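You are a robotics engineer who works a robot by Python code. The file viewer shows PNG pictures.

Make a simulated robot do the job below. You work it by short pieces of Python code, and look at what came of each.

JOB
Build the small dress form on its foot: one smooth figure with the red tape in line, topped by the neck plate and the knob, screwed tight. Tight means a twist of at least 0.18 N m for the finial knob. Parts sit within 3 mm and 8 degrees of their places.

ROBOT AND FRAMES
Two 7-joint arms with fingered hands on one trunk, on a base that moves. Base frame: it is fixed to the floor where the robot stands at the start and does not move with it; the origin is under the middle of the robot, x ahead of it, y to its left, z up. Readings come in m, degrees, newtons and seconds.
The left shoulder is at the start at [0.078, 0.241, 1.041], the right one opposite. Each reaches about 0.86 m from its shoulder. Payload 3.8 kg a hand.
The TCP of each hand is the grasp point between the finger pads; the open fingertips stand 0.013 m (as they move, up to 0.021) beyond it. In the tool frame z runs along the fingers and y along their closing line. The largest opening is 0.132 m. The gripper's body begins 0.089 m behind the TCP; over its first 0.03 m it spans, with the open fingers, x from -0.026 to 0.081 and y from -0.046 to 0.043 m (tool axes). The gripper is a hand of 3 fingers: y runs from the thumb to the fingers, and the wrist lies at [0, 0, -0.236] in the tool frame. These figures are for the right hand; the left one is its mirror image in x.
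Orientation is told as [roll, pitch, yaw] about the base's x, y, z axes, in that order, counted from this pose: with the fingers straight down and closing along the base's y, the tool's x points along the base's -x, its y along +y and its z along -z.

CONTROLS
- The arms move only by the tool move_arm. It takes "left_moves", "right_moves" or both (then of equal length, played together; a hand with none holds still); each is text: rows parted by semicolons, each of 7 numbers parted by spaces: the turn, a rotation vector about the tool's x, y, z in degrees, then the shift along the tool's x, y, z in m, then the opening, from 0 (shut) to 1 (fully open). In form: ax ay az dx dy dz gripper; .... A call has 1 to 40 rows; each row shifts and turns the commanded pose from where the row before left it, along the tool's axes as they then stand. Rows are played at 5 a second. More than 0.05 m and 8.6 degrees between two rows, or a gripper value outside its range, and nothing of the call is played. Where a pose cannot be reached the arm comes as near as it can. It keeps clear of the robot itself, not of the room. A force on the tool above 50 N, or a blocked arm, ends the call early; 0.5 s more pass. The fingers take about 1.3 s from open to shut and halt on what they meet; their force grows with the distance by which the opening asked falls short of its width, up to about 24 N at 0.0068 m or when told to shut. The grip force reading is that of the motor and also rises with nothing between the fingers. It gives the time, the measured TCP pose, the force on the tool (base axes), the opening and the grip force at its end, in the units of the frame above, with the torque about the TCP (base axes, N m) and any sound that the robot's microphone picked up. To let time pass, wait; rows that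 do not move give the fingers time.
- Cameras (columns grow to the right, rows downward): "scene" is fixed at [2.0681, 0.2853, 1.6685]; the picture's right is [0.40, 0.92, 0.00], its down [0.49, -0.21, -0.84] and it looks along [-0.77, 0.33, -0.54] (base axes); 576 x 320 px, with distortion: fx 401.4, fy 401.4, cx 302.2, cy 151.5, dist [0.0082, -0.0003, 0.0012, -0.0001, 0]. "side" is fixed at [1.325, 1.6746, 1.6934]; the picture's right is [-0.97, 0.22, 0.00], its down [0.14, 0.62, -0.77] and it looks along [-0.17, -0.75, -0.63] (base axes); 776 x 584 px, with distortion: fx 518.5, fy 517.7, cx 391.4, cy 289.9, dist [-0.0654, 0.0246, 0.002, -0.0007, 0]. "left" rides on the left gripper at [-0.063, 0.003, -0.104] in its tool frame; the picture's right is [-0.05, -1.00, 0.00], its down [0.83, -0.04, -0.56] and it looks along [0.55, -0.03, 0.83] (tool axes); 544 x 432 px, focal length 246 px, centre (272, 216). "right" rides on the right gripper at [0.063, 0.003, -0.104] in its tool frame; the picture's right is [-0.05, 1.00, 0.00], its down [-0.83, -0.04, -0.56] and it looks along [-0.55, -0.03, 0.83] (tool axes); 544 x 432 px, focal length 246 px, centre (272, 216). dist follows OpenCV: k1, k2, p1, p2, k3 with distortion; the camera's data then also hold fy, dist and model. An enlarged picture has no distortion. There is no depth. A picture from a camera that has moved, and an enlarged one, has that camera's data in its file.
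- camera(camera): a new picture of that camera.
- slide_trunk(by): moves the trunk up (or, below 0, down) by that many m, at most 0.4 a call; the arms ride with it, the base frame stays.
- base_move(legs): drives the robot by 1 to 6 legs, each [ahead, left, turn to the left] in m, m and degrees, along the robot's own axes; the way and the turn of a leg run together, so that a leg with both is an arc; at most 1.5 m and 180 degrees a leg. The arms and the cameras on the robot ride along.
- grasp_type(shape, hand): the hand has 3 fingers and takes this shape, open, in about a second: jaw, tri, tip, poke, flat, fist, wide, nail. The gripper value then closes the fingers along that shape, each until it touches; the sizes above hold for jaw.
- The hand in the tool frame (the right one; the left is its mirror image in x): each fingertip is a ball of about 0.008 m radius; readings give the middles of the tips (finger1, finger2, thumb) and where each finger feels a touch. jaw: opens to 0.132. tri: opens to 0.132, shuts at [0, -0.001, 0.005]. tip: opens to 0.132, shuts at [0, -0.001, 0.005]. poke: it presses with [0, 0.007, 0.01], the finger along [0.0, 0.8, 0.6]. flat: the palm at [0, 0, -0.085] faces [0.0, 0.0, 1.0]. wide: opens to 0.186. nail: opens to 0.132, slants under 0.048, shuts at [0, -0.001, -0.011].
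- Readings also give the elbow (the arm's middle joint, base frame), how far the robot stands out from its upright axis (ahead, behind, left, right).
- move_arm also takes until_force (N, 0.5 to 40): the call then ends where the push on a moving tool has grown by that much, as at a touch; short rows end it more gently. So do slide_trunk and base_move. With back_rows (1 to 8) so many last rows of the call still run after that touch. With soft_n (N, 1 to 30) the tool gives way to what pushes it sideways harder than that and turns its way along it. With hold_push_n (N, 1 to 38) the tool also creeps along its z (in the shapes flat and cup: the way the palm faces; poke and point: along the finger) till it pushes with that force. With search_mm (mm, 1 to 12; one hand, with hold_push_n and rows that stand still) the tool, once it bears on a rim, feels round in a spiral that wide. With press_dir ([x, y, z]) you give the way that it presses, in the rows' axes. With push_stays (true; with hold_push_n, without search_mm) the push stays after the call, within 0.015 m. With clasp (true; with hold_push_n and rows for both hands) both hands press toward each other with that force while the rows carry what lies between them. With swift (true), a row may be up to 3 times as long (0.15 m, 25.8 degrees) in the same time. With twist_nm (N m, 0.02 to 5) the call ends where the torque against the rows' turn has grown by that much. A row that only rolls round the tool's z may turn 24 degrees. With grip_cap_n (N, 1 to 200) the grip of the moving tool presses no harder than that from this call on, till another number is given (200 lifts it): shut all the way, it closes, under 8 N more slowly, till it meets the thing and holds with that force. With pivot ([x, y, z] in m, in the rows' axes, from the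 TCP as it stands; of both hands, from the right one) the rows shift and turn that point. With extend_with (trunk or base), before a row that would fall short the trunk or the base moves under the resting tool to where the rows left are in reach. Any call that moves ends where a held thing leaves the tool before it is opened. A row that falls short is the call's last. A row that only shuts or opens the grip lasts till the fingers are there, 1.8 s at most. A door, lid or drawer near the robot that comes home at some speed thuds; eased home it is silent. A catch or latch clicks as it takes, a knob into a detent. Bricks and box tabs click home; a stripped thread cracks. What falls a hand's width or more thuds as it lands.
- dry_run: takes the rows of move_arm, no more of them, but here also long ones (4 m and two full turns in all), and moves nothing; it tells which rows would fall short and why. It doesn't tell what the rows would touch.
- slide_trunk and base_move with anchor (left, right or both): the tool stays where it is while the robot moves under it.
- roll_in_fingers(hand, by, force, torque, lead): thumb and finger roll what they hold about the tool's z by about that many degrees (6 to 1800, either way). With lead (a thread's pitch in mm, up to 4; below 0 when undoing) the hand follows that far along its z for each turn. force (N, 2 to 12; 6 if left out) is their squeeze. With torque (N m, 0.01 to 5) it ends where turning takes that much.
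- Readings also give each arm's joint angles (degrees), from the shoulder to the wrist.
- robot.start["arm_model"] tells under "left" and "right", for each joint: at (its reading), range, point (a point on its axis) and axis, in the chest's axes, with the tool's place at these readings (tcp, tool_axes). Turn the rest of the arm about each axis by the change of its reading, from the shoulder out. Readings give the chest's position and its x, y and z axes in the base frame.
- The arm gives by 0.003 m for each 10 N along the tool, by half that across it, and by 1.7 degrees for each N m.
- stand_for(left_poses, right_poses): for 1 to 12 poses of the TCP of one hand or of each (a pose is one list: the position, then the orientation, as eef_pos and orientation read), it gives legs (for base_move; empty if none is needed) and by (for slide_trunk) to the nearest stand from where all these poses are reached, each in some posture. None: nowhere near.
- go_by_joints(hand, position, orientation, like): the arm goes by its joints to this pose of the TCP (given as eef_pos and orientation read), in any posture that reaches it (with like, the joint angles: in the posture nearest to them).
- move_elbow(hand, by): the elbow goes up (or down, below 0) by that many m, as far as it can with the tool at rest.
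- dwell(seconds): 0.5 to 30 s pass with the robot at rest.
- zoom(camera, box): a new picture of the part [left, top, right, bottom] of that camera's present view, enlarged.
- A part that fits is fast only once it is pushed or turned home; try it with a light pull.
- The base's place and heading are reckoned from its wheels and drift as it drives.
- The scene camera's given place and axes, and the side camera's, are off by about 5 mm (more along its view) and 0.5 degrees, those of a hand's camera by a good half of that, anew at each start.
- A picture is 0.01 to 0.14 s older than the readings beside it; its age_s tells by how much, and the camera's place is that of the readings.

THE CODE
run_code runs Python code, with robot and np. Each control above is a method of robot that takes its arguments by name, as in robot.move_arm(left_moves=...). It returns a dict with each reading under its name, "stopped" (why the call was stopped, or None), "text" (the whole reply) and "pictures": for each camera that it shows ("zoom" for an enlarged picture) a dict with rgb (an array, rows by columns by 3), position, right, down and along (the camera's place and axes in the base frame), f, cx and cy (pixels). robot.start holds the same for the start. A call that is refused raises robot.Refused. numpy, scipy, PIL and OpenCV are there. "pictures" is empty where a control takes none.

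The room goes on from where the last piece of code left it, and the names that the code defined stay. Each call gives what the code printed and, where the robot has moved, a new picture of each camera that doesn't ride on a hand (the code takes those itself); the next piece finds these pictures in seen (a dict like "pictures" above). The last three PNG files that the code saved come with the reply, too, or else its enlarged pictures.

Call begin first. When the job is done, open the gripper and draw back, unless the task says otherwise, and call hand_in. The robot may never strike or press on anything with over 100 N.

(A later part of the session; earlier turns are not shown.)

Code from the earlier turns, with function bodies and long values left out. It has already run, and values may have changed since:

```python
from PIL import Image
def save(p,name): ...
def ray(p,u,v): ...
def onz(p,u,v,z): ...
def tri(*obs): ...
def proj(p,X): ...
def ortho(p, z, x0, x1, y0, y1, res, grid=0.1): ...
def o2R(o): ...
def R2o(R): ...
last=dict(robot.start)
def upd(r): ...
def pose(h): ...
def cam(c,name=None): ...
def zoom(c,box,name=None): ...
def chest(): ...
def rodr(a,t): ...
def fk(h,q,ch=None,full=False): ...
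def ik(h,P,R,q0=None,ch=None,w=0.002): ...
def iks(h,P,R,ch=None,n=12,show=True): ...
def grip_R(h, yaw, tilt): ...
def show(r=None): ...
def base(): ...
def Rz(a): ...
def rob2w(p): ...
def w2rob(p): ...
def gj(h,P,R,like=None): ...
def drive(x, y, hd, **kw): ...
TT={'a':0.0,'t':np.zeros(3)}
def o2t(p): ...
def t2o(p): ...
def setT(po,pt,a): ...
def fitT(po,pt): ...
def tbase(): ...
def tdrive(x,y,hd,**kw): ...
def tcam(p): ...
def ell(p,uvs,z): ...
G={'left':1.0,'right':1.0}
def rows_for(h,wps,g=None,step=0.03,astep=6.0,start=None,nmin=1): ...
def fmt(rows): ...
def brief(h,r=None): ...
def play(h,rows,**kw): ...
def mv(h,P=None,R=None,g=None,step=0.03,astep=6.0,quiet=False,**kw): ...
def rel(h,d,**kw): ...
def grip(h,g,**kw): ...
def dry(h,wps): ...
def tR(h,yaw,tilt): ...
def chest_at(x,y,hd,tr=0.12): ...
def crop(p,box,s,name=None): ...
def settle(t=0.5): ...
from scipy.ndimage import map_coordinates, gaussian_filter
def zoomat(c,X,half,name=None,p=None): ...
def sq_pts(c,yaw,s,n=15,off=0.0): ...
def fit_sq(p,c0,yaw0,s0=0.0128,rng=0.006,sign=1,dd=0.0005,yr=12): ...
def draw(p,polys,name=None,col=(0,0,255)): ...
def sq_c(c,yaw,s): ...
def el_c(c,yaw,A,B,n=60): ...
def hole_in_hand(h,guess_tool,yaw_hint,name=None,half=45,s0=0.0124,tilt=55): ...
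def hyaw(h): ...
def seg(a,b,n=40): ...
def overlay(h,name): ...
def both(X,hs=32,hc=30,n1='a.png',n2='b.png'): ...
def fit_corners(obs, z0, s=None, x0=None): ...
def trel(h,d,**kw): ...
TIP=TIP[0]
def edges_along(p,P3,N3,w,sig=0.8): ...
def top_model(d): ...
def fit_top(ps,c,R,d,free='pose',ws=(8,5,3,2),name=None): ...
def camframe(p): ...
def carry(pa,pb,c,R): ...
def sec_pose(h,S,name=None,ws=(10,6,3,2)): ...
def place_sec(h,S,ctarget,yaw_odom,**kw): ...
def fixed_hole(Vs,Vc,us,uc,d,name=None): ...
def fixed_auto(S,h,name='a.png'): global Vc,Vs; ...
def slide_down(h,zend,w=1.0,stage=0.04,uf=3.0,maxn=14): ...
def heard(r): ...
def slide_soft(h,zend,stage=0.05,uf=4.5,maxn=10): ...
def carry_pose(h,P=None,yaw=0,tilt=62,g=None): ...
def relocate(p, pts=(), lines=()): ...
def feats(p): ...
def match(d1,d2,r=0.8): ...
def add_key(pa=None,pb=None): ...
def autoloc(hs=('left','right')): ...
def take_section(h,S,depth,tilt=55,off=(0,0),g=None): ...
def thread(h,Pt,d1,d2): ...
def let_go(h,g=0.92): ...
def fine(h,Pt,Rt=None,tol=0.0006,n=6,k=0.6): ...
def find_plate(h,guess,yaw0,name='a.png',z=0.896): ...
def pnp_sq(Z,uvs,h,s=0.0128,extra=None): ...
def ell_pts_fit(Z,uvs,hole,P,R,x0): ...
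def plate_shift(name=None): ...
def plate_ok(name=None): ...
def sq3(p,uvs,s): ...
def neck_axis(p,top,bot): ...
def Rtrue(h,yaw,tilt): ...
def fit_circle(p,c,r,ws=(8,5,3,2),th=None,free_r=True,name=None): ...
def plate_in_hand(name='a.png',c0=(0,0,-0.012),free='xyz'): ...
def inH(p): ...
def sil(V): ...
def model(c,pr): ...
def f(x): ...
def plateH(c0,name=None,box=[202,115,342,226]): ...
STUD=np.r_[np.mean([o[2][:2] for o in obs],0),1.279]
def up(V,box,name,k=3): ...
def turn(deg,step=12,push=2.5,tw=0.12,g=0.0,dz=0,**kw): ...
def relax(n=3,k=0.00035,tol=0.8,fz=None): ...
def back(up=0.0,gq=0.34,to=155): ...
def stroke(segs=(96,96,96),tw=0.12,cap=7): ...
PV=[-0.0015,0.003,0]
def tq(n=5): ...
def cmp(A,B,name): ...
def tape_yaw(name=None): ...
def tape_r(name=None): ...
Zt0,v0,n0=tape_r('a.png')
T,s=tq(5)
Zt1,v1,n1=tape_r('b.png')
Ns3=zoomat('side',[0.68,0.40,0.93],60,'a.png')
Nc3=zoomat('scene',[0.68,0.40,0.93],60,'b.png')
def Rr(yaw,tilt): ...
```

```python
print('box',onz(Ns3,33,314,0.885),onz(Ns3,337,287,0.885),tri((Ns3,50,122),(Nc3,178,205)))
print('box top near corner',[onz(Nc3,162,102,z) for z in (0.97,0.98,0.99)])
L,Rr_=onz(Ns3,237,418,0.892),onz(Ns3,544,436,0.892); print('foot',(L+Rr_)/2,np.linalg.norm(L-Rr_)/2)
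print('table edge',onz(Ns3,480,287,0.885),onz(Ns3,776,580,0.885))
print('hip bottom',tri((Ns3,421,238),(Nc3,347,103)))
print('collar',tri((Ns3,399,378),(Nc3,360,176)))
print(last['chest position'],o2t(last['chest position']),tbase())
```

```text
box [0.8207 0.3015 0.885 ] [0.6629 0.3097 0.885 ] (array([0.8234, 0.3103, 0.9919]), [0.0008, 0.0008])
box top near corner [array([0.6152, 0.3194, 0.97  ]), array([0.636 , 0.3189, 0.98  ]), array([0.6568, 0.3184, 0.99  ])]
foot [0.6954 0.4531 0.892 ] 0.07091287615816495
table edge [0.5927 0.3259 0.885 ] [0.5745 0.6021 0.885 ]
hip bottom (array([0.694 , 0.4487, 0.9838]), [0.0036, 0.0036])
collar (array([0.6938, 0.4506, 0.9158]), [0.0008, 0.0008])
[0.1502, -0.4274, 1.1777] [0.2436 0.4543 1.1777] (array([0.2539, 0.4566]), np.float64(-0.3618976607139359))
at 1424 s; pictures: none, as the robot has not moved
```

```python
RR=tR('right',40,60); dd=Rz(40)@[1,0,0]
PF=np.array([0.6946,0.4515,0.935])-dd*0.058
wr=[(t2o([0.62,0.20,1.20]),tR('right',30,60)),(t2o([0.59,0.30,1.08]),RR),(t2o(PF-dd*0.05+[0,0,0.04]),RR),(t2o(PF),RR),(t2o(PF-[0,0,0.025]),RR)]
dry('right',wr)
```

```text
right hand would fall short: row 3, 4, 5, 6, 7, 8 (row 3: joint 4 at its end (1 is at the shoulder); short by 0.066 m and 4.0 degrees; another posture of the arm reaches the last pose; with extend_with the robot looks for a place from which the rows are in reach)
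right fingertips at the last pose, as now bent (base frame): [[0.585, -0.249, 0.918], [0.582, -0.261, 0.897], [0.44, -0.213, 0.908]]
at 1424 s; pictures: scene, side
```

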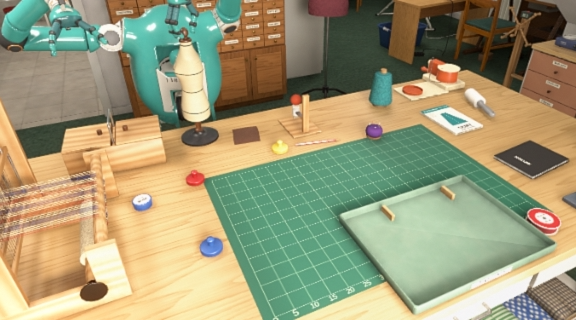

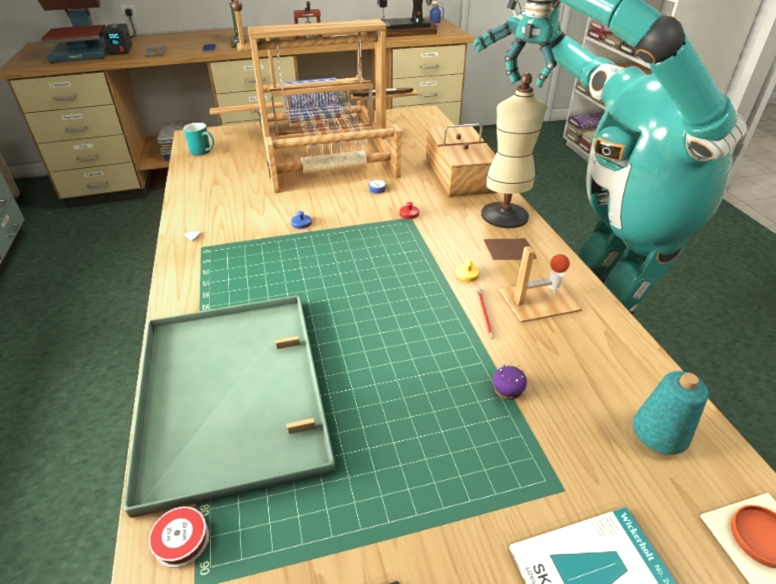

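```python
play('left',[[0,0,0,0,0,-0.006,0.36]]); r=play('left',[[0,0,-15,0,0,0,0.36]]*5,pivot=PV); settle(1.0); brief('left')
Zk6=inH(zoom('left',[202,140,342,251],'a.png'))
print('zero',tq(6),last['left_mean force'])
Vc=zoomat('scene',TIP+[0,0,0.0],18,'c.png')
```

```text
left odom [ 0.5234 -0.1816  1.2893] true [0.6905 0.4536 1.2893] ori [0.1, 0.0, -34.2] F [0.8, 0.4, 0.6] T [0.03, -0.03, -0.02] w 0.048 gf 0.2 q [147, 34, -104, 60, 142, -101, 75] stop: None
zero (array([ 0.0067, -0.0067,  0.01  ]), array([0.0221, 0.016 , 0.0163])) [0.22, 0.31, -0.11]
at 1430 s; pictures: scene, side, a.png, c.png
```

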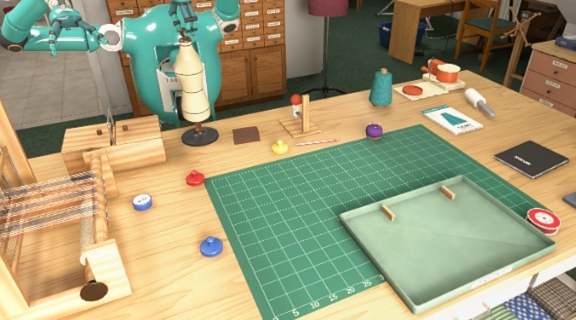

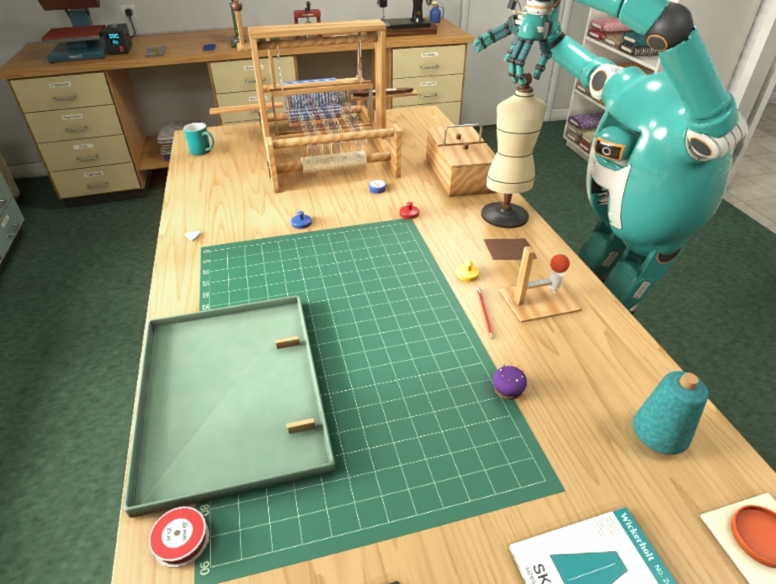

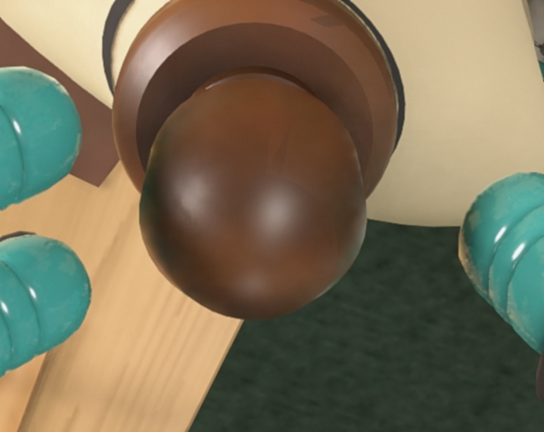

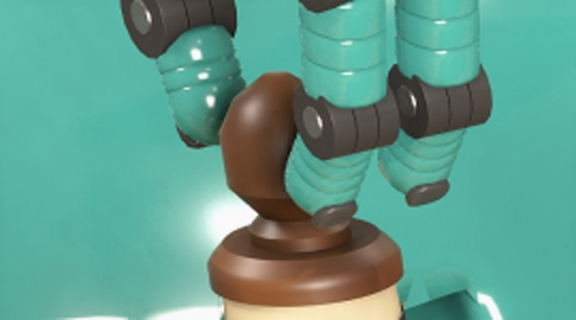

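```python
play('left',[[0,0,0,-0.001,0,0.0005,0.3]])
r=play('left',[[0,0,0,0,0,0,0]]*3,grip_cap_n=200); print(r['left_grip_width'],r['left_gripper_force'],r.get('left_touch'))
relax(3)
PV=[-0.0005,0.0026,0]
r=play('left',[[0,0,0,0,0,0,0]]*5,hold_push_n=10); brief('left',r)
Zt0,v0,n0=tape_r(); Za=zoom('left',[232,160,302,232],'a.png')
r=turn(40,step=4,push=10,tw=0.27)
Zb=zoom('left',[232,160,302,232],'b.png')
T,s=tq(3); print('TQ',T,s,'F',last['left_mean force'])
Zt1,v1,n1=tape_r('c.png'); print(v0,v1)
```

```text
0.0211 16.6 [[-0.008, 0.0148, 0.0051], [0.0071, 0.0134, 0.0059], [-0.0012, -0.011, 0.0026]]
   F [-0.08 -0.31  0.13] T [0.04, 0.01, -0.03] z 1.2884
left odom [ 0.525  -0.1815  1.2861] true [0.6918 0.4528 1.2861] ori [0.2, -0.4, -34.3] F [0.4, 1.4, 9.0] T [0.05, -0.08, -0.03] w 0.0209 gf 24.2 q [147, 34, -104, 60, 141, -100, 75] stop: None
left odom [ 0.5238 -0.1803  1.2863] true [0.6915 0.4544 1.2863] ori [0.6, 0.0, -48.5] F [-2.5, 0.4, 0.0] T [0.0, -0.02, 0.14] w 0.0211 gf 24.0 q [145, 35, -100, 61, 138, -101, 63] stop: stopped in row 5 (left hand): the torque grew by the amount asked; the commanded pose is now the measured one
  heard [] turned 12
TQ [ 0.04   -0.0367  0.1367] [0.0245 0.0125 0.0094] F [-2.2, 0.37, 0.62]
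253.45977011494253 253.11150822015725
at 1438 s; pictures: scene, side, a.png, b.png, c.png
```

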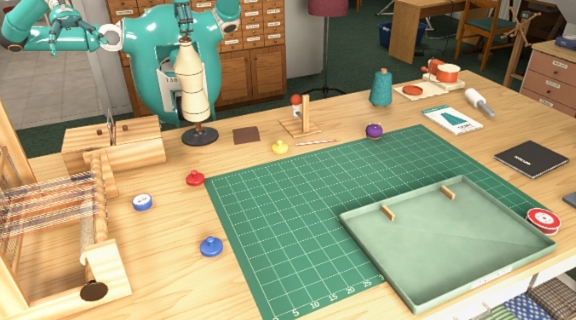

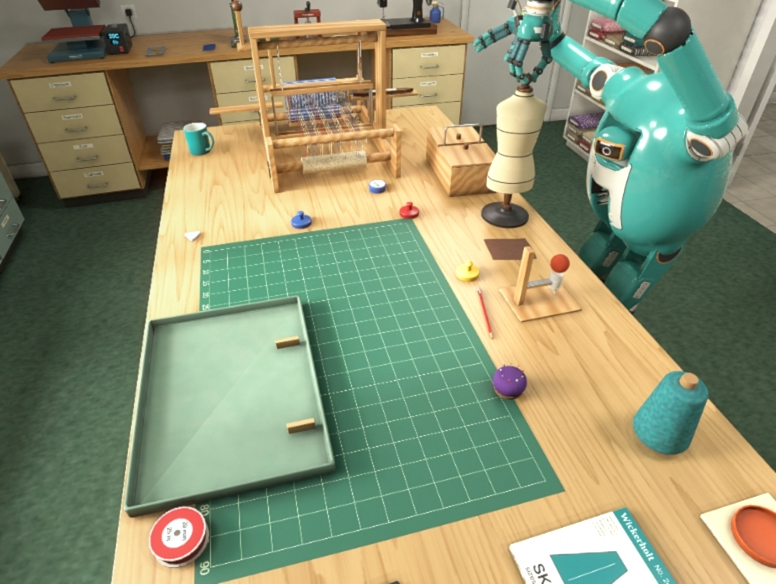

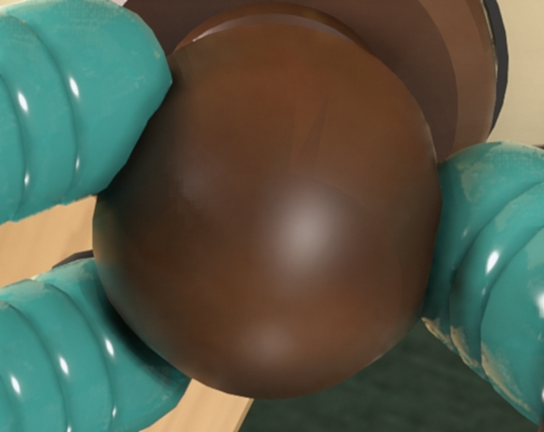

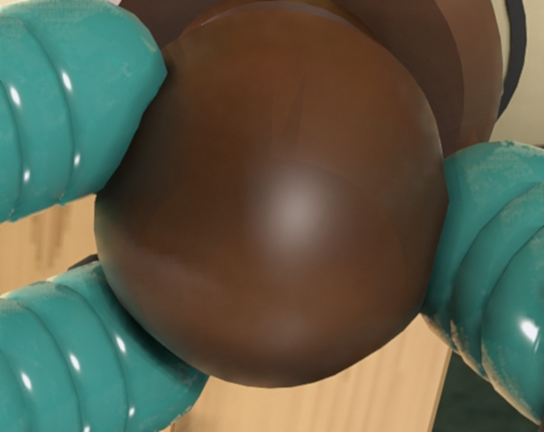

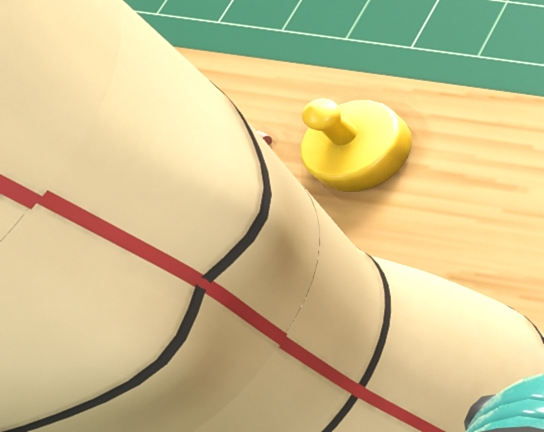

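```python
relax(2)
Zt0,v0,n0=tape_r(); Za=zoom('left',[232,160,302,232],'a.png')
r=play('left',[[0,0,0,0,0,0,0]]*4+[[0,0,4,0,0,0,0]]*6,hold_push_n=11,pivot=PV,twist_nm=0.33); brief('left',r); print(heard(r))
Zb=zoom('left',[232,160,302,232],'b.png')
T=[cam('side') and None]
r2=play('left',[[0,0,0,0,0,0,0]]*2,hold_push_n=11); brief('left',r2)
Zt1,v1,n1=tape_r('c.png'); print(v0,v1)
```

```text
F [-2.1   0.63  0.8 ] T [0.07, -0.05, 0.13] z 1.2863
   F [-1.07  0.51  2.1 ] T [0.06, -0.06, 0.15] z 1.2862
left odom [ 0.5219 -0.1764  1.2848] true [0.6921 0.4588 1.2848] ori [1.0, -0.1, -72.3] F [0.8, 3.1, 11.2] T [-0.01, -0.14, 0.19] w 0.0206 gf 24.4 q [142, 36, -93, 62, 133, -103, 41] stop: None
[]
left odom [ 0.5218 -0.1765  1.2847] true [0.6919 0.4587 1.2847] ori [1.1, -0.1, -72.2] F [1.6, 3.9, 12.3] T [-0.04, -0.13, 0.15] w 0.0208 gf 23.9 q [142, 36, -93, 62, 133, -103, 41] stop: None
254.54989231873654 255.42060085836908
at 1443 s; pictures: scene, side, a.png, b.png, c.png
```

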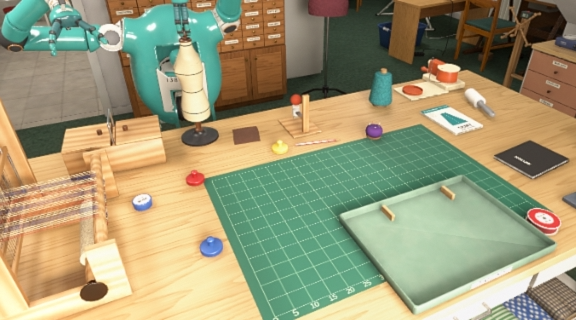

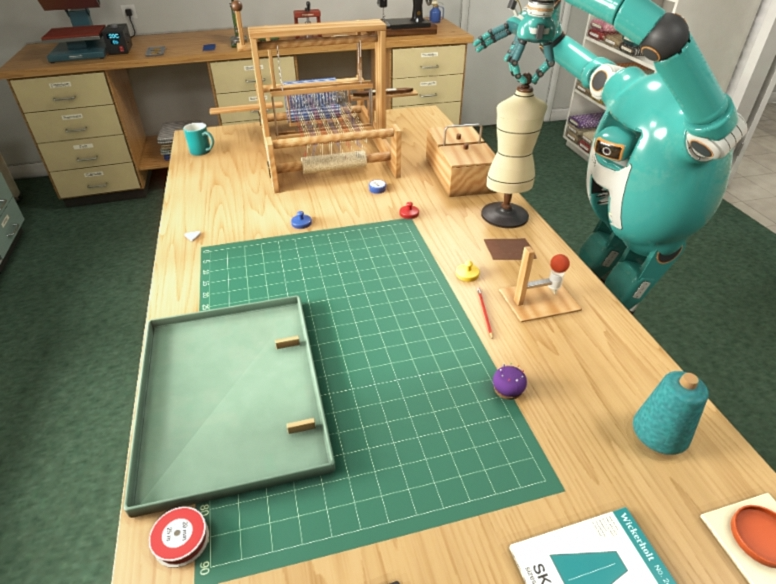

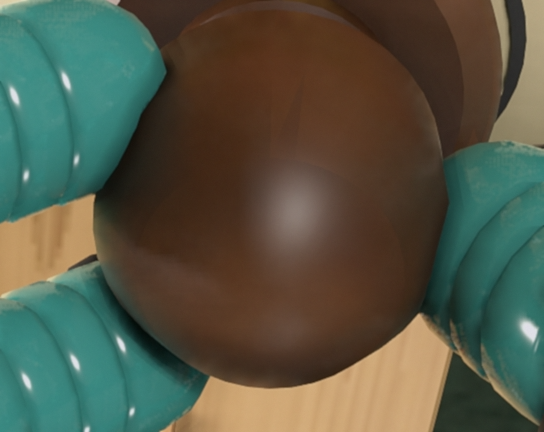

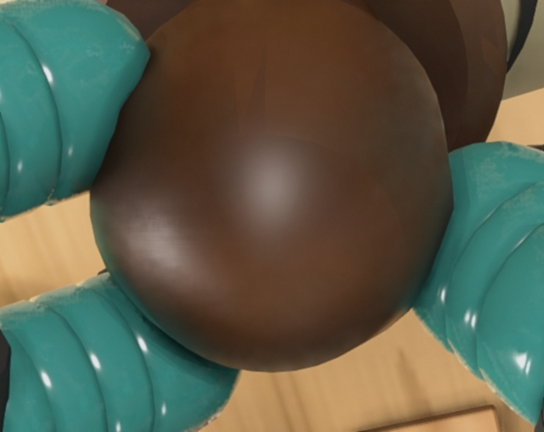

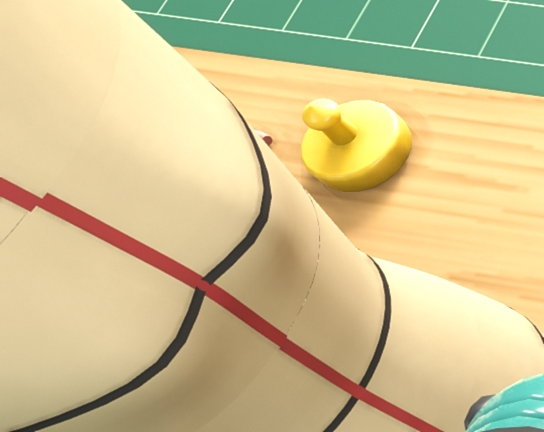

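```python
play('left',[[0,0,0,0,0,0,0.25],[0,0,0,0,0,0,0.4]]); play('left',[[0,0,0,0,0,-0.004,0.4]])
r=upd(robot.grasp_type(shape='tip',hand='left')); G['left']=1.0; brief('left',r); print(r['left_fingertips'])
R=grip_R('left',-20,0); P=pose('left')[0]
play('left',rows_for('left',[(np.r_[P[:2],1.289],R)],g=0.4,astep=8)); r=settle(1.0); brief('left',r); print(r['left_fingertips'])
Zk6=inH(zoom('left',[202,140,342,251],'a.png')); cam('left','b.png')
Vc=zoomat('scene',TIP+[0,0,0.0],18,'c.png')
```

```text
left odom [ 0.5224 -0.1787  1.2833] true [0.6912 0.4566 1.2833] ori [0.7, 0.5, -72.9] F [0.4, 0.1, 0.1] T [0.01, 0.0, 0.02] w 0.1318 gf 0.1 q [142, 36, -93, 62, 133, -104, 41] stop: None
[[-0.0125, 0.0737, 0.0057], [0.0124, 0.0743, 0.0053], [0.0, -0.0729, 0.004]]
left odom [ 0.5222 -0.1783  1.289 ] true [0.6913 0.457  1.289 ] ori [-0.3, 0.0, -19.9] F [0.4, -0.5, 0.1] T [0.01, -0.01, -0.02] w 0.0526 gf 0.0 q [146, 34, -102, 60, 141, -101, 89] stop: None
[[-0.0123, 0.0348, 0.0048], [0.0126, 0.0337, 0.0053], [-0.0005, -0.036, 0.0035]]
at 1450 s; pictures: scene, side, a.png, b.png, c.png
```

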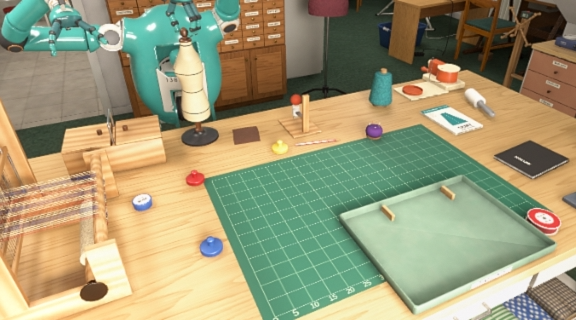

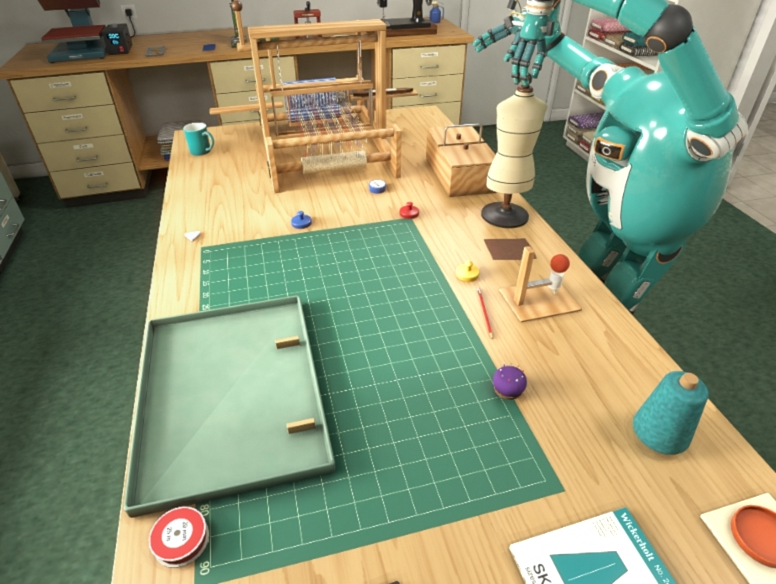

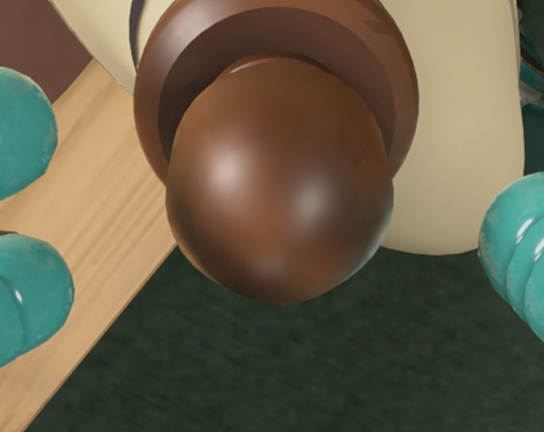

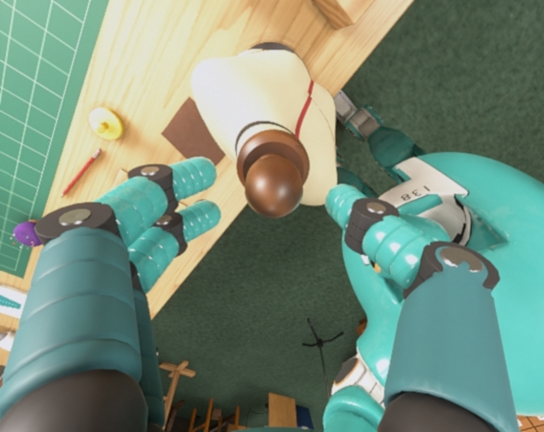

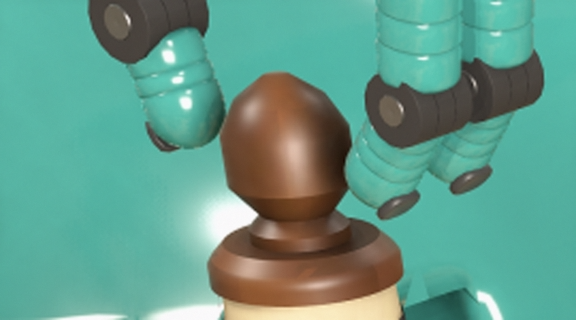

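```python
kh=onz(Zk6,279,198,-0.003); print(kh)
r=upd(robot.grasp_type(shape='jaw',hand='left')); G['left']=1.0
d=kh-np.array([0.0025,0.0023,0])
play('left',[[0,0,0,-d[0],d[1],0.002,0.36]]); PV=[0,0.0026,0]
play('left',[[0,0,10,0,0,0,0.36]]*4,pivot=PV); r=settle(1.0); brief('left',r)
def knobpic(name):
    Z=inH(zoom('left',[227,160,307,232])); im=np.asarray(Z['rgb']).astype(float)
    g=im.sum(2); hp=gaussian_filter(g,1.2)-gaussian_filter(g,10); e=np.clip(128+hp*10,0,255)
    Image.fromarray(np.hstack([im,np.repeat(e[...,None],3,2)]).astype(np.uint8)).save(name); return Z
K0=knobpic('a.png'); Y0=hyaw('left')
Zk6=inH(zoom('left',[202,140,342,251],'b.png'))
```

```text
[ 0.0065 -0.0008 -0.003 ]
left odom [ 0.5219 -0.182   1.2879] true [0.689  0.4541 1.2879] ori [-0.2, -0.1, -59.9] F [-0.4, -0.1, 0.3] T [0.0, 0.01, 0.01] w 0.0468 gf 0.1 q [141, 34, -93, 60, 134, -104, 53] stop: None
at 1454 s; pictures: scene, side, a.png, b.png
```

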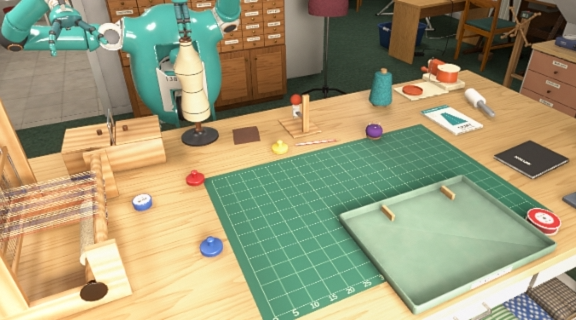

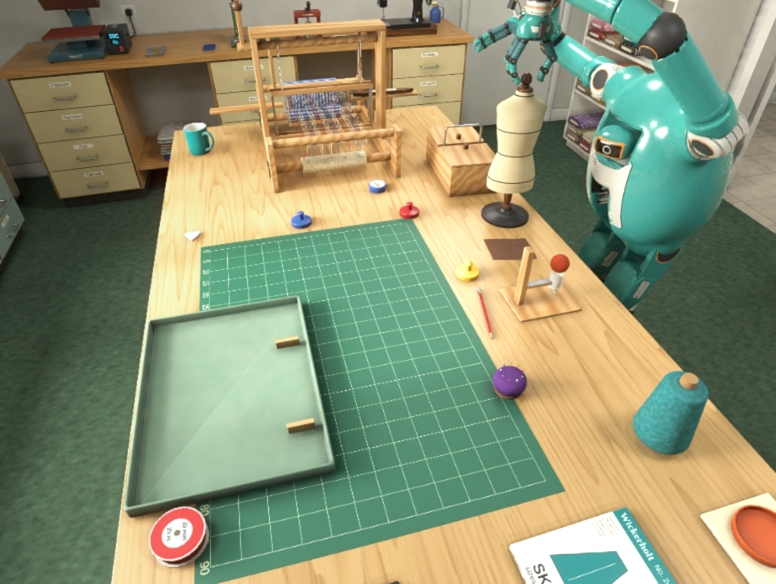

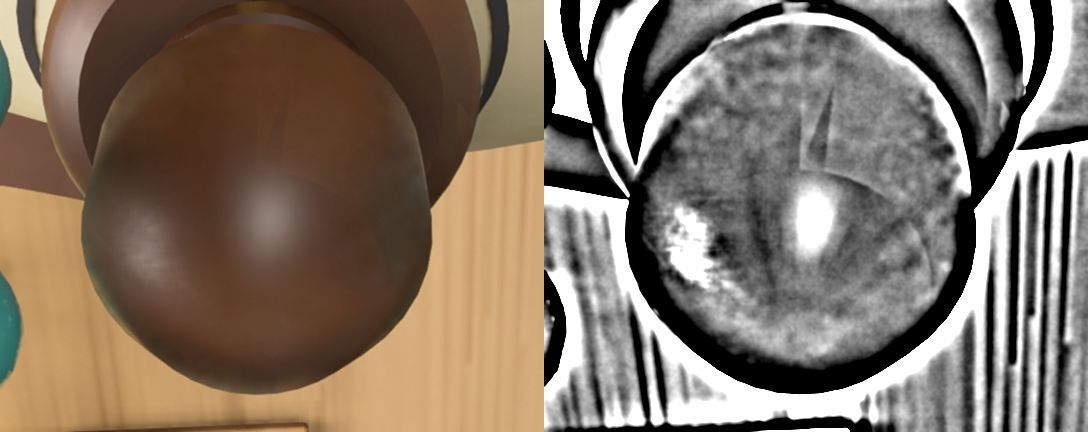

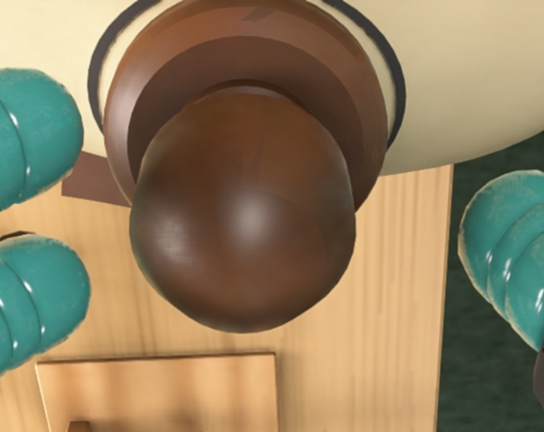

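```python
def tighten(tw,deg=28,push=10,step=4):
    play('left',[[0,0,0,0,0,0,0.27]]); r=play('left',[[0,0,0,0,0,0,0]]*3,grip_cap_n=200); print(r['left_grip_width'],r['left_gripper_force'],r.get('left_touch'))
    relax(2)
    r=play('left',[[0,0,0,0,0,0,0]]*4,hold_push_n=push); brief('left',r)
    r=turn(deg,step=step,push=push,tw=tw)
    play('left',[[0,0,0,0,0,0,0.25],[0,0,0,0,0,0,0.36]])
    dy=(hyaw('left')-Y0+180)%360-180; n=max(1,int(np.ceil(abs(dy)/8)))
    play('left',[[0,0,dy/n,0,0,0,0.36]]*n,pivot=PV); r=settle(1.0); brief('left',r)
play('left',[[0,0,0,0.0008,0.001,0.002,0.36]])
Zt0,v0,n0=tape_r()
tighten(0.28)
K1=knobpic('a.png'); print(hyaw('left'),Y0); Zt1,v1,n1=tape_r('c.png'); print(v0,v1)
Zk6=inH(zoom('left',[202,140,342,251],'b.png'))
```

```text
0.0196 16.8 [[-0.0093, 0.014, 0.0063], [0.0081, 0.0127, 0.0054], [0.0006, -0.0111, 0.0048]]
   F [0.2  0.64 0.14] T [-0.01, -0.07, -0.05] z 1.2854
left odom [ 0.5224 -0.1816  1.2833] true [0.6896 0.4541 1.2833] ori [0.2, -0.3, -59.9] F [0.7, -0.2, 9.9] T [0.05, -0.11, 0.02] w 0.0204 gf 23.7 q [141, 35, -93, 61, 133, -103, 53] stop: None
left odom [ 0.5235 -0.1794  1.2841] true [0.6918 0.4554 1.2841] ori [0.0, -0.4, -72.3] F [1.1, 0.0, 0.5] T [0.02, -0.06, 0.15] w 0.0197 gf 24.2 q [139, 35, -90, 61, 131, -105, 42] stop: stopped in row 4 (left hand): the torque grew by the amount asked; the commanded pose is now the measured one
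  heard [] turned 11
left odom [ 0.5246 -0.1806  1.2833] true [0.692  0.4538 1.2833] ori [-0.1, -0.4, -59.9] F [0.1, 0.3, 0.7] T [-0.01, -0.03, 0.02] w 0.0477 gf 0.1 q [140, 35, -91, 61, 132, -104, 54] stop: None
-59.90069812673863 -59.90034906709093
256.4138428262437 256.0930735930736
at 1464 s; pictures: scene, side, a.png, c.png, b.png
```

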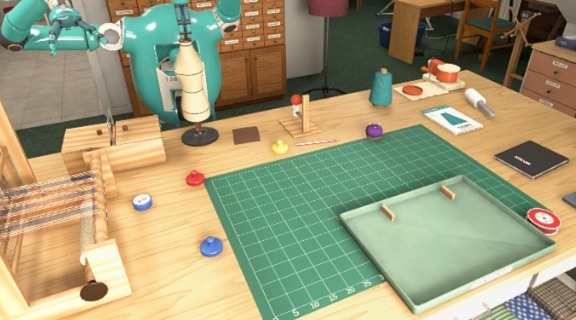

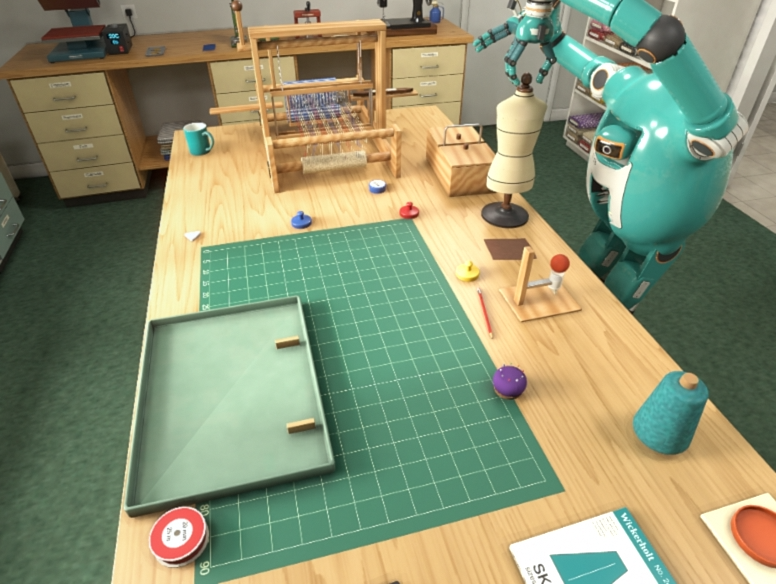

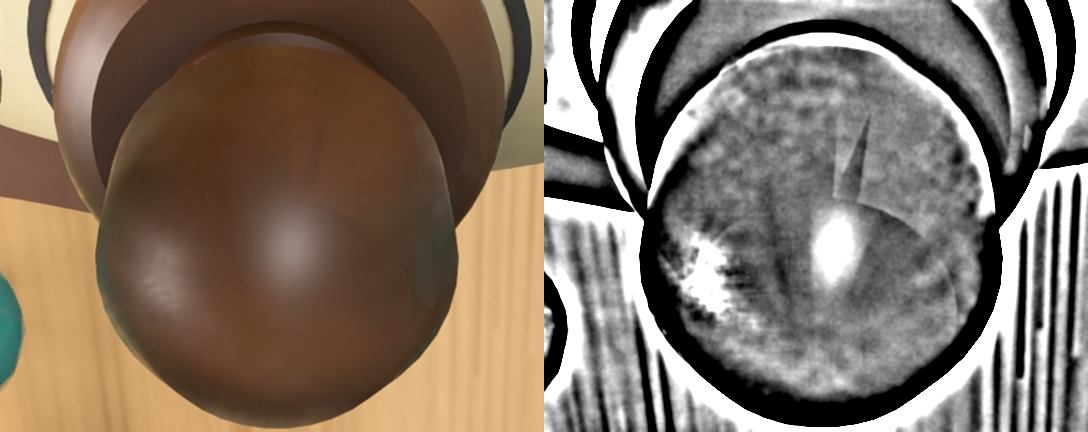

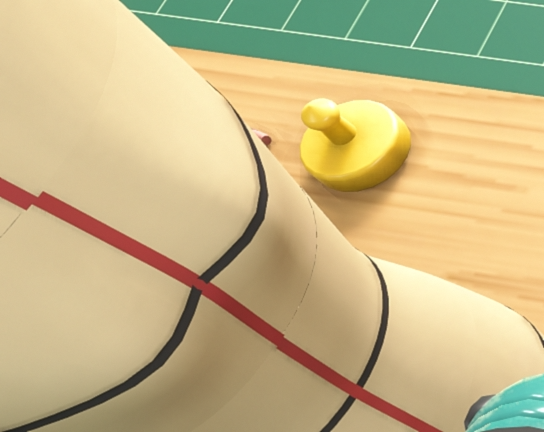

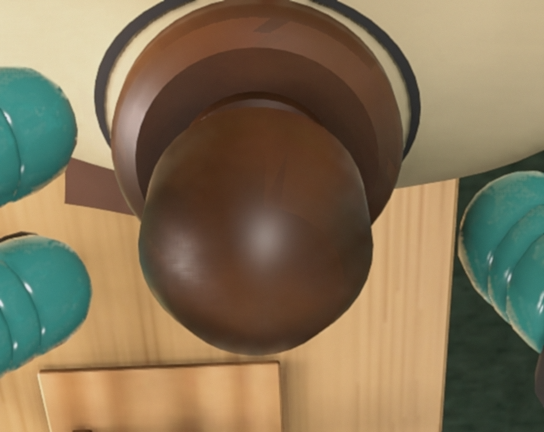

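```python
play('left',[[0,0,0,0.0005,-0.0005,-0.001,0.36]])
Zt0,v0,n0=tape_r()
tighten(0.30,deg=28,step=2)
K2=knobpic('a.png'); print(hyaw('left'),Y0); Zt1,v1,n1=tape_r('c.png'); print(v0,v1)
Zk6=inH(zoom('left',[202,140,342,251],'b.png'))
```

```text
0.0198 18.8 [[-0.009, 0.0143, 0.006], [0.0072, 0.0132, 0.0049], [-0.0005, -0.0099, 0.0041]]
   F [-0.8   0.75  0.05] T [-0.02, -0.02, -0.01] z 1.2844
   F [-1.94 -0.13  0.44] T [-0.03, 0.0, 0.01] z 1.284
left odom [ 0.5229 -0.1803  1.283 ] true [0.6908 0.4549 1.283 ] ori [0.3, -0.6, -59.8] F [-0.5, 0.4, 11.7] T [0.02, -0.02, -0.02] w 0.02 gf 24.6 q [139, 36, -91, 62, 132, -104, 54] stop: None
left odom [ 0.5228 -0.1794  1.2828] true [0.6912 0.4558 1.2828] ori [0.5, -0.7, -69.4] F [0.6, 1.0, -0.9] T [0.06, -0.04, 0.25] w 0.0204 gf 23.8 q [138, 36, -88, 62, 130, -104, 46] stop: stopped in row 6 (left hand): the torque grew by the amount asked; the commanded pose is now the measured one
  heard [] turned 8
left odom [ 0.5221 -0.1791  1.2802] true [0.6908 0.4564 1.2802] ori [0.4, -0.6, -59.6] F [0.2, -0.8, 0.2] T [0.0, 0.01, 0.03] w 0.048 gf 0.0 q [139, 36, -89, 62, 131, -104, 55] stop: None
-59.595811218308704 -59.90034906709093
255.98914616497828 256.3424264178033
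at 1477 s; pictures: scene, side, a.png, c.png, b.png
```

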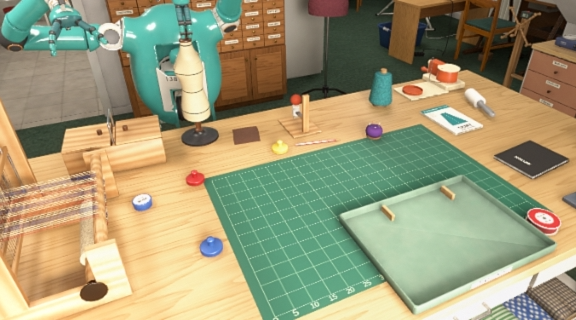

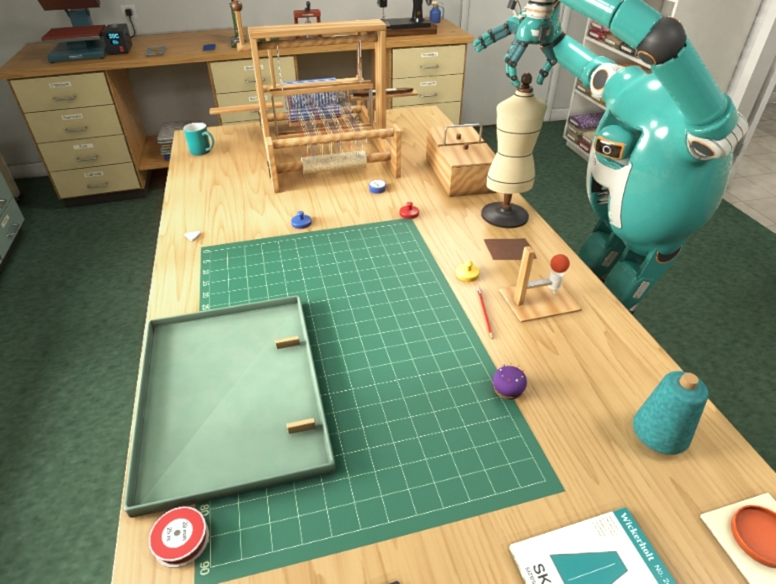

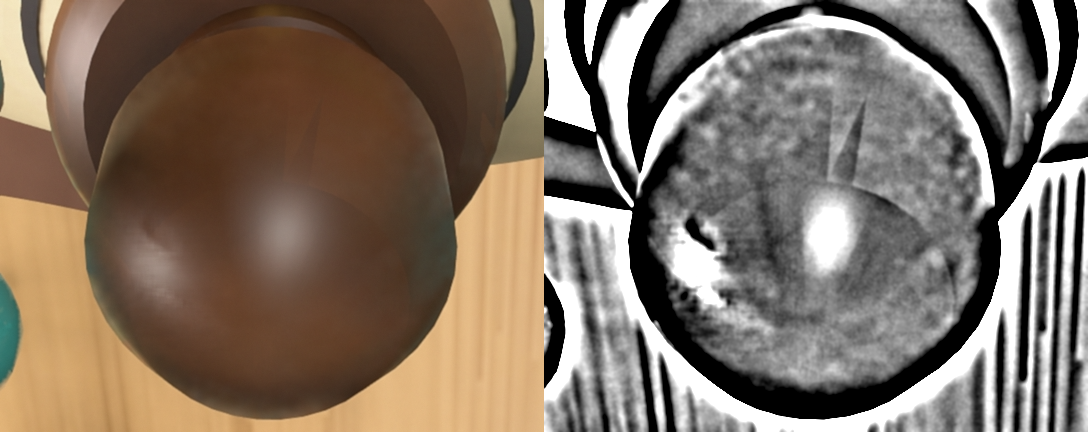

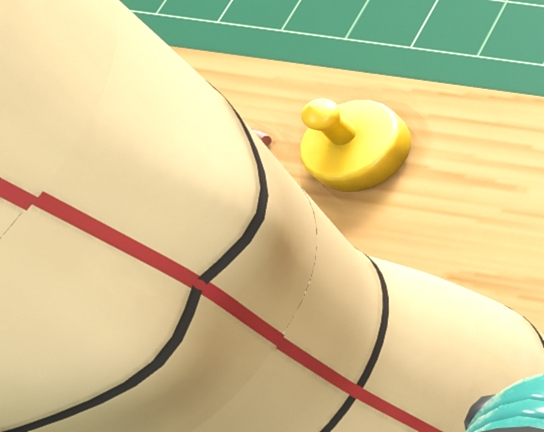

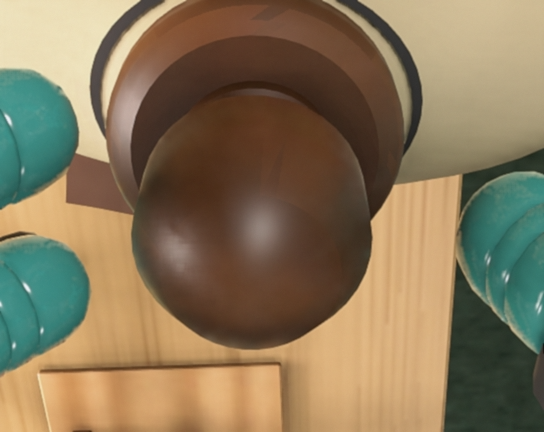

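```python
play('left',[[0,0,0,0,0,-0.008,0.5]]*5); settle(0.5); brief('left')
print(pose('left')[0])
if pose('left')[0][2]>1.316:
    mv('left',t2o([0.675,0.62,1.32]),tR('left',-75,5),g=0.6,step=0.02)
    mv('left',t2o([0.68,0.76,1.22]),tR('left',-35,35),g=1.0)
w=[(t2o([0.68,0.20,1.24]),tR('right',55,70)),(t2o([0.685,0.27,1.20]),tR('right',85,80))]
dry('right',w)
```

```text
left odom [ 0.5202 -0.1793  1.3213] true [0.6891 0.4573 1.3213] ori [0.4, -0.6, -59.6] F [0.3, -0.4, -0.3] T [0.0, 0.0, 0.03] w 0.0651 gf 0.1 q [141, 33, -88, 52, 130, -111, 52] stop: None
[ 0.5202 -0.1793  1.3213]
left odom [ 0.4216 -0.0515  1.32  ] true [0.6773 0.6183 1.32  ] ori [-0.2, -4.9, -41.6] F [0.1, 0.1, 0.6] T [-0.01, 0.02, 0.01] w 0.0772 gf 0.0 q [140, 61, -91, 76, 131, -108, 64] stop: None
left odom [0.346  0.0703 1.2202] true [0.6814 0.7615 1.2202] ori [-0.6, -35.0, -1.5] F [-1.2, 0.9, -0.1] T [0.01, 0.03, -0.01] w 0.1318 gf 0.0 q [129, 106, -94, 114, 118, -71, 92] stop: None
every row is in reach
right fingertips at the last pose, as now bent (base frame): [[0.683, -0.297, 1.212], [0.685, -0.301, 1.188], [0.553, -0.37, 1.2]]
at 1484 s; pictures: scene, side
```

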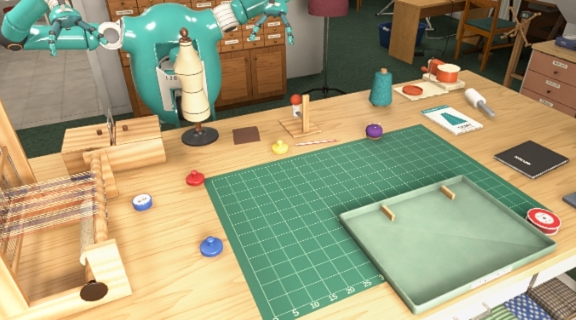

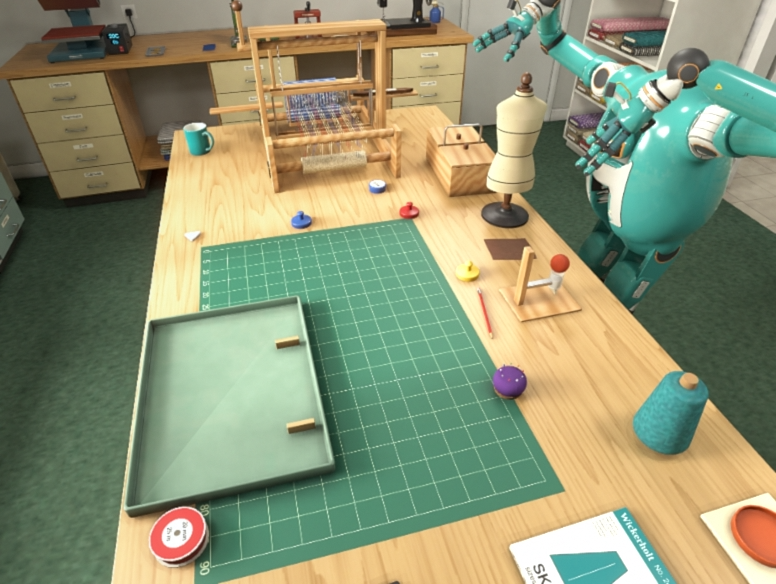

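```python
mv('right',t2o([0.65,0.19,1.25]),tR('right',50,70),step=0.02)
mv('right',t2o([0.655,0.27,1.22]),tR('right',76,82),step=0.02); settle(1.0)
p=cam('right','a.png')
Zn=zoomat('right',t2o([0.693,0.415,1.22]),75,'b.png',p)
Zw=zoomat('right',t2o([0.693,0.415,1.08]),100,'c.png',p)
```

```text
right odom [ 0.6373 -0.4223  1.2507] true [0.6528 0.19   1.2507] ori [0.2, 70.2, -96.2] F [-0.3, -0.4, -0.3] T [0.0, 0.0, -0.03] w 0.1321 gf 0.1 q [26, 68, 31, 124, 107, -72, 86] stop: None
right odom [ 0.5937 -0.3565  1.2197] true [0.6527 0.2689 1.2197] ori [-0.2, 81.8, -70.7] F [0.5, -0.3, -0.1] T [0.0, 0.0, -0.03] w 0.1321 gf 0.1 q [34, 51, 17, 116, 118, -73, 62] stop: None
at 1488 s; pictures: scene, side, a.png, b.png, c.png
```

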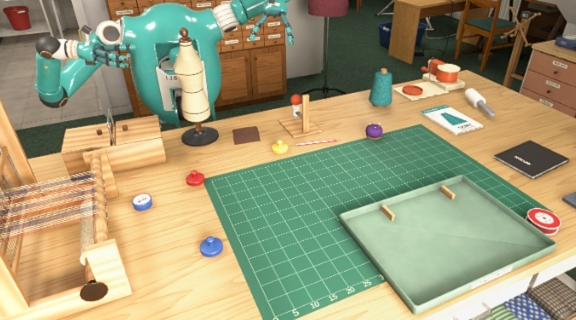

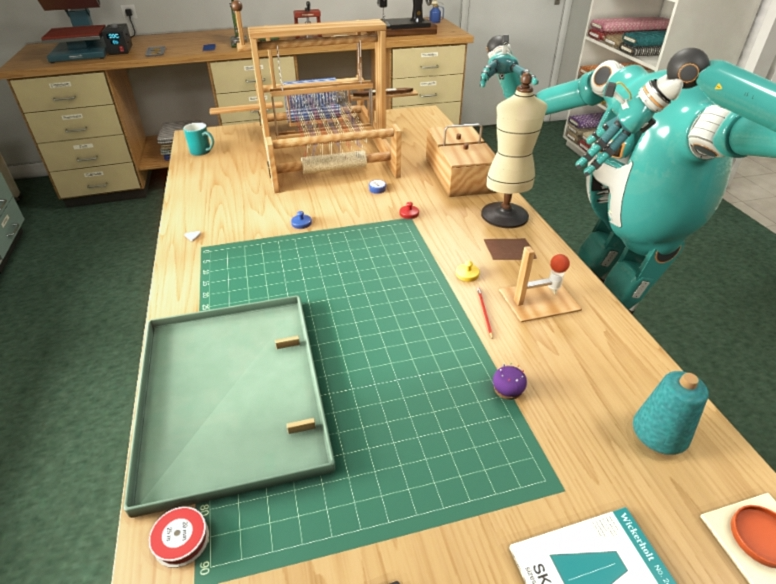

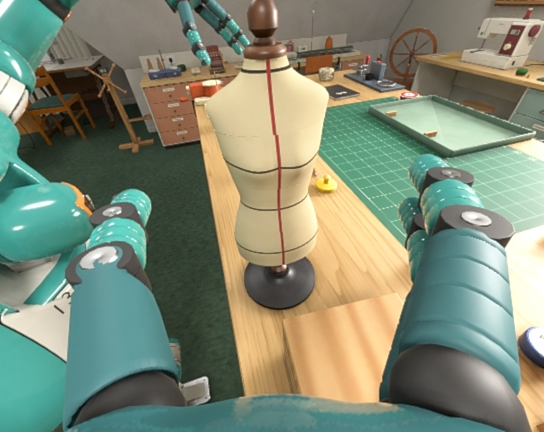

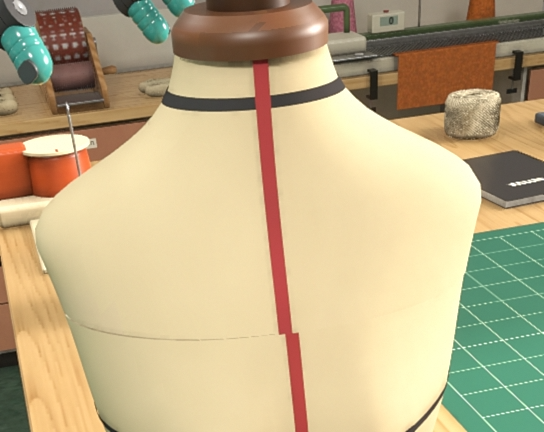

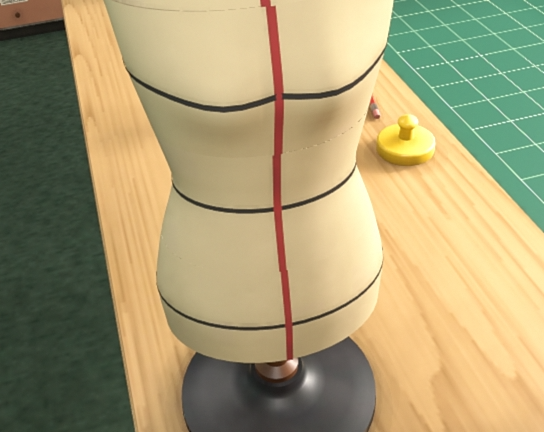

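```python
mv('right',t2o([0.65,0.19,1.25]),tR('right',50,70),step=0.02)
mv('right',t2o([0.64,0.12,1.27]),tR('right',20,58),step=0.02)
tdrive(-0.05,0.45,None); settle(2.0)
brief('left'); brief('right')
s1=cam('side'); c1_=cam('scene')
def cmp2(A,B,name):
    a=np.asarray(A['rgb']).astype(float); b=np.asarray(B['rgb']).astype(float); d=np.clip(np.abs(a-b)*3,0,255)
    Image.fromarray(np.hstack([a,b,d]).astype(np.uint8)).save(name)
cmp2(robot.start['pictures']['side'],s1,'a.png'); cmp2(robot.start['pictures']['scene'],c1_,'b.png')
Vf=zoom('side',[440,60,600,240],'c.png')
```

```text
right odom [ 0.6343 -0.4223  1.2484] true [0.6503 0.1916 1.2484] ori [-0.3, 70.2, -96.9] F [0.1, -0.2, 0.1] T [0.0, 0.02, 0.0] w 0.1321 gf 0.1 q [26, 69, 32, 125, 108, -72, 87] stop: None
right odom [ 0.6655 -0.4884  1.2731] true [0.6398 0.1193 1.2731] ori [0.0, 57.9, -127.0] F [0.5, 0.1, -0.5] T [-0.01, -0.03, -0.01] w 0.1321 gf 0.0 q [20, 87, 44, 127, 96, -82, 116] stop: None
   MISS [ 0.0003 -0.0007  0.0031] 0.5
drive -> [-0.0789, -0.5805, 33.0] None
  true (array([-0.032 ,  0.4529]), np.float64(-0.46189766071393024))
left odom [ 0.113  -0.0907  1.2204] true [0.3982 0.7557 1.2204] ori [-0.5, -35.0, -1.8] F [0.2, -0.5, 0.0] T [0.02, 0.01, 0.03] w 0.1318 gf 0.0 q [130, 106, -93, 114, 118, -71, 92] stop: None
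right odom [ 0.4319 -0.6506  1.2732] true [0.3555 0.1128 1.2732] ori [0.0, 57.9, -127.2] F [-0.1, -0.1, -0.2] T [-0.02, 0.0, 0.02] w 0.1321 gf 0.1 q [20, 87, 44, 127, 96, -82, 116] stop: None
at 1495 s; pictures: scene, side, b.png, c.png
```

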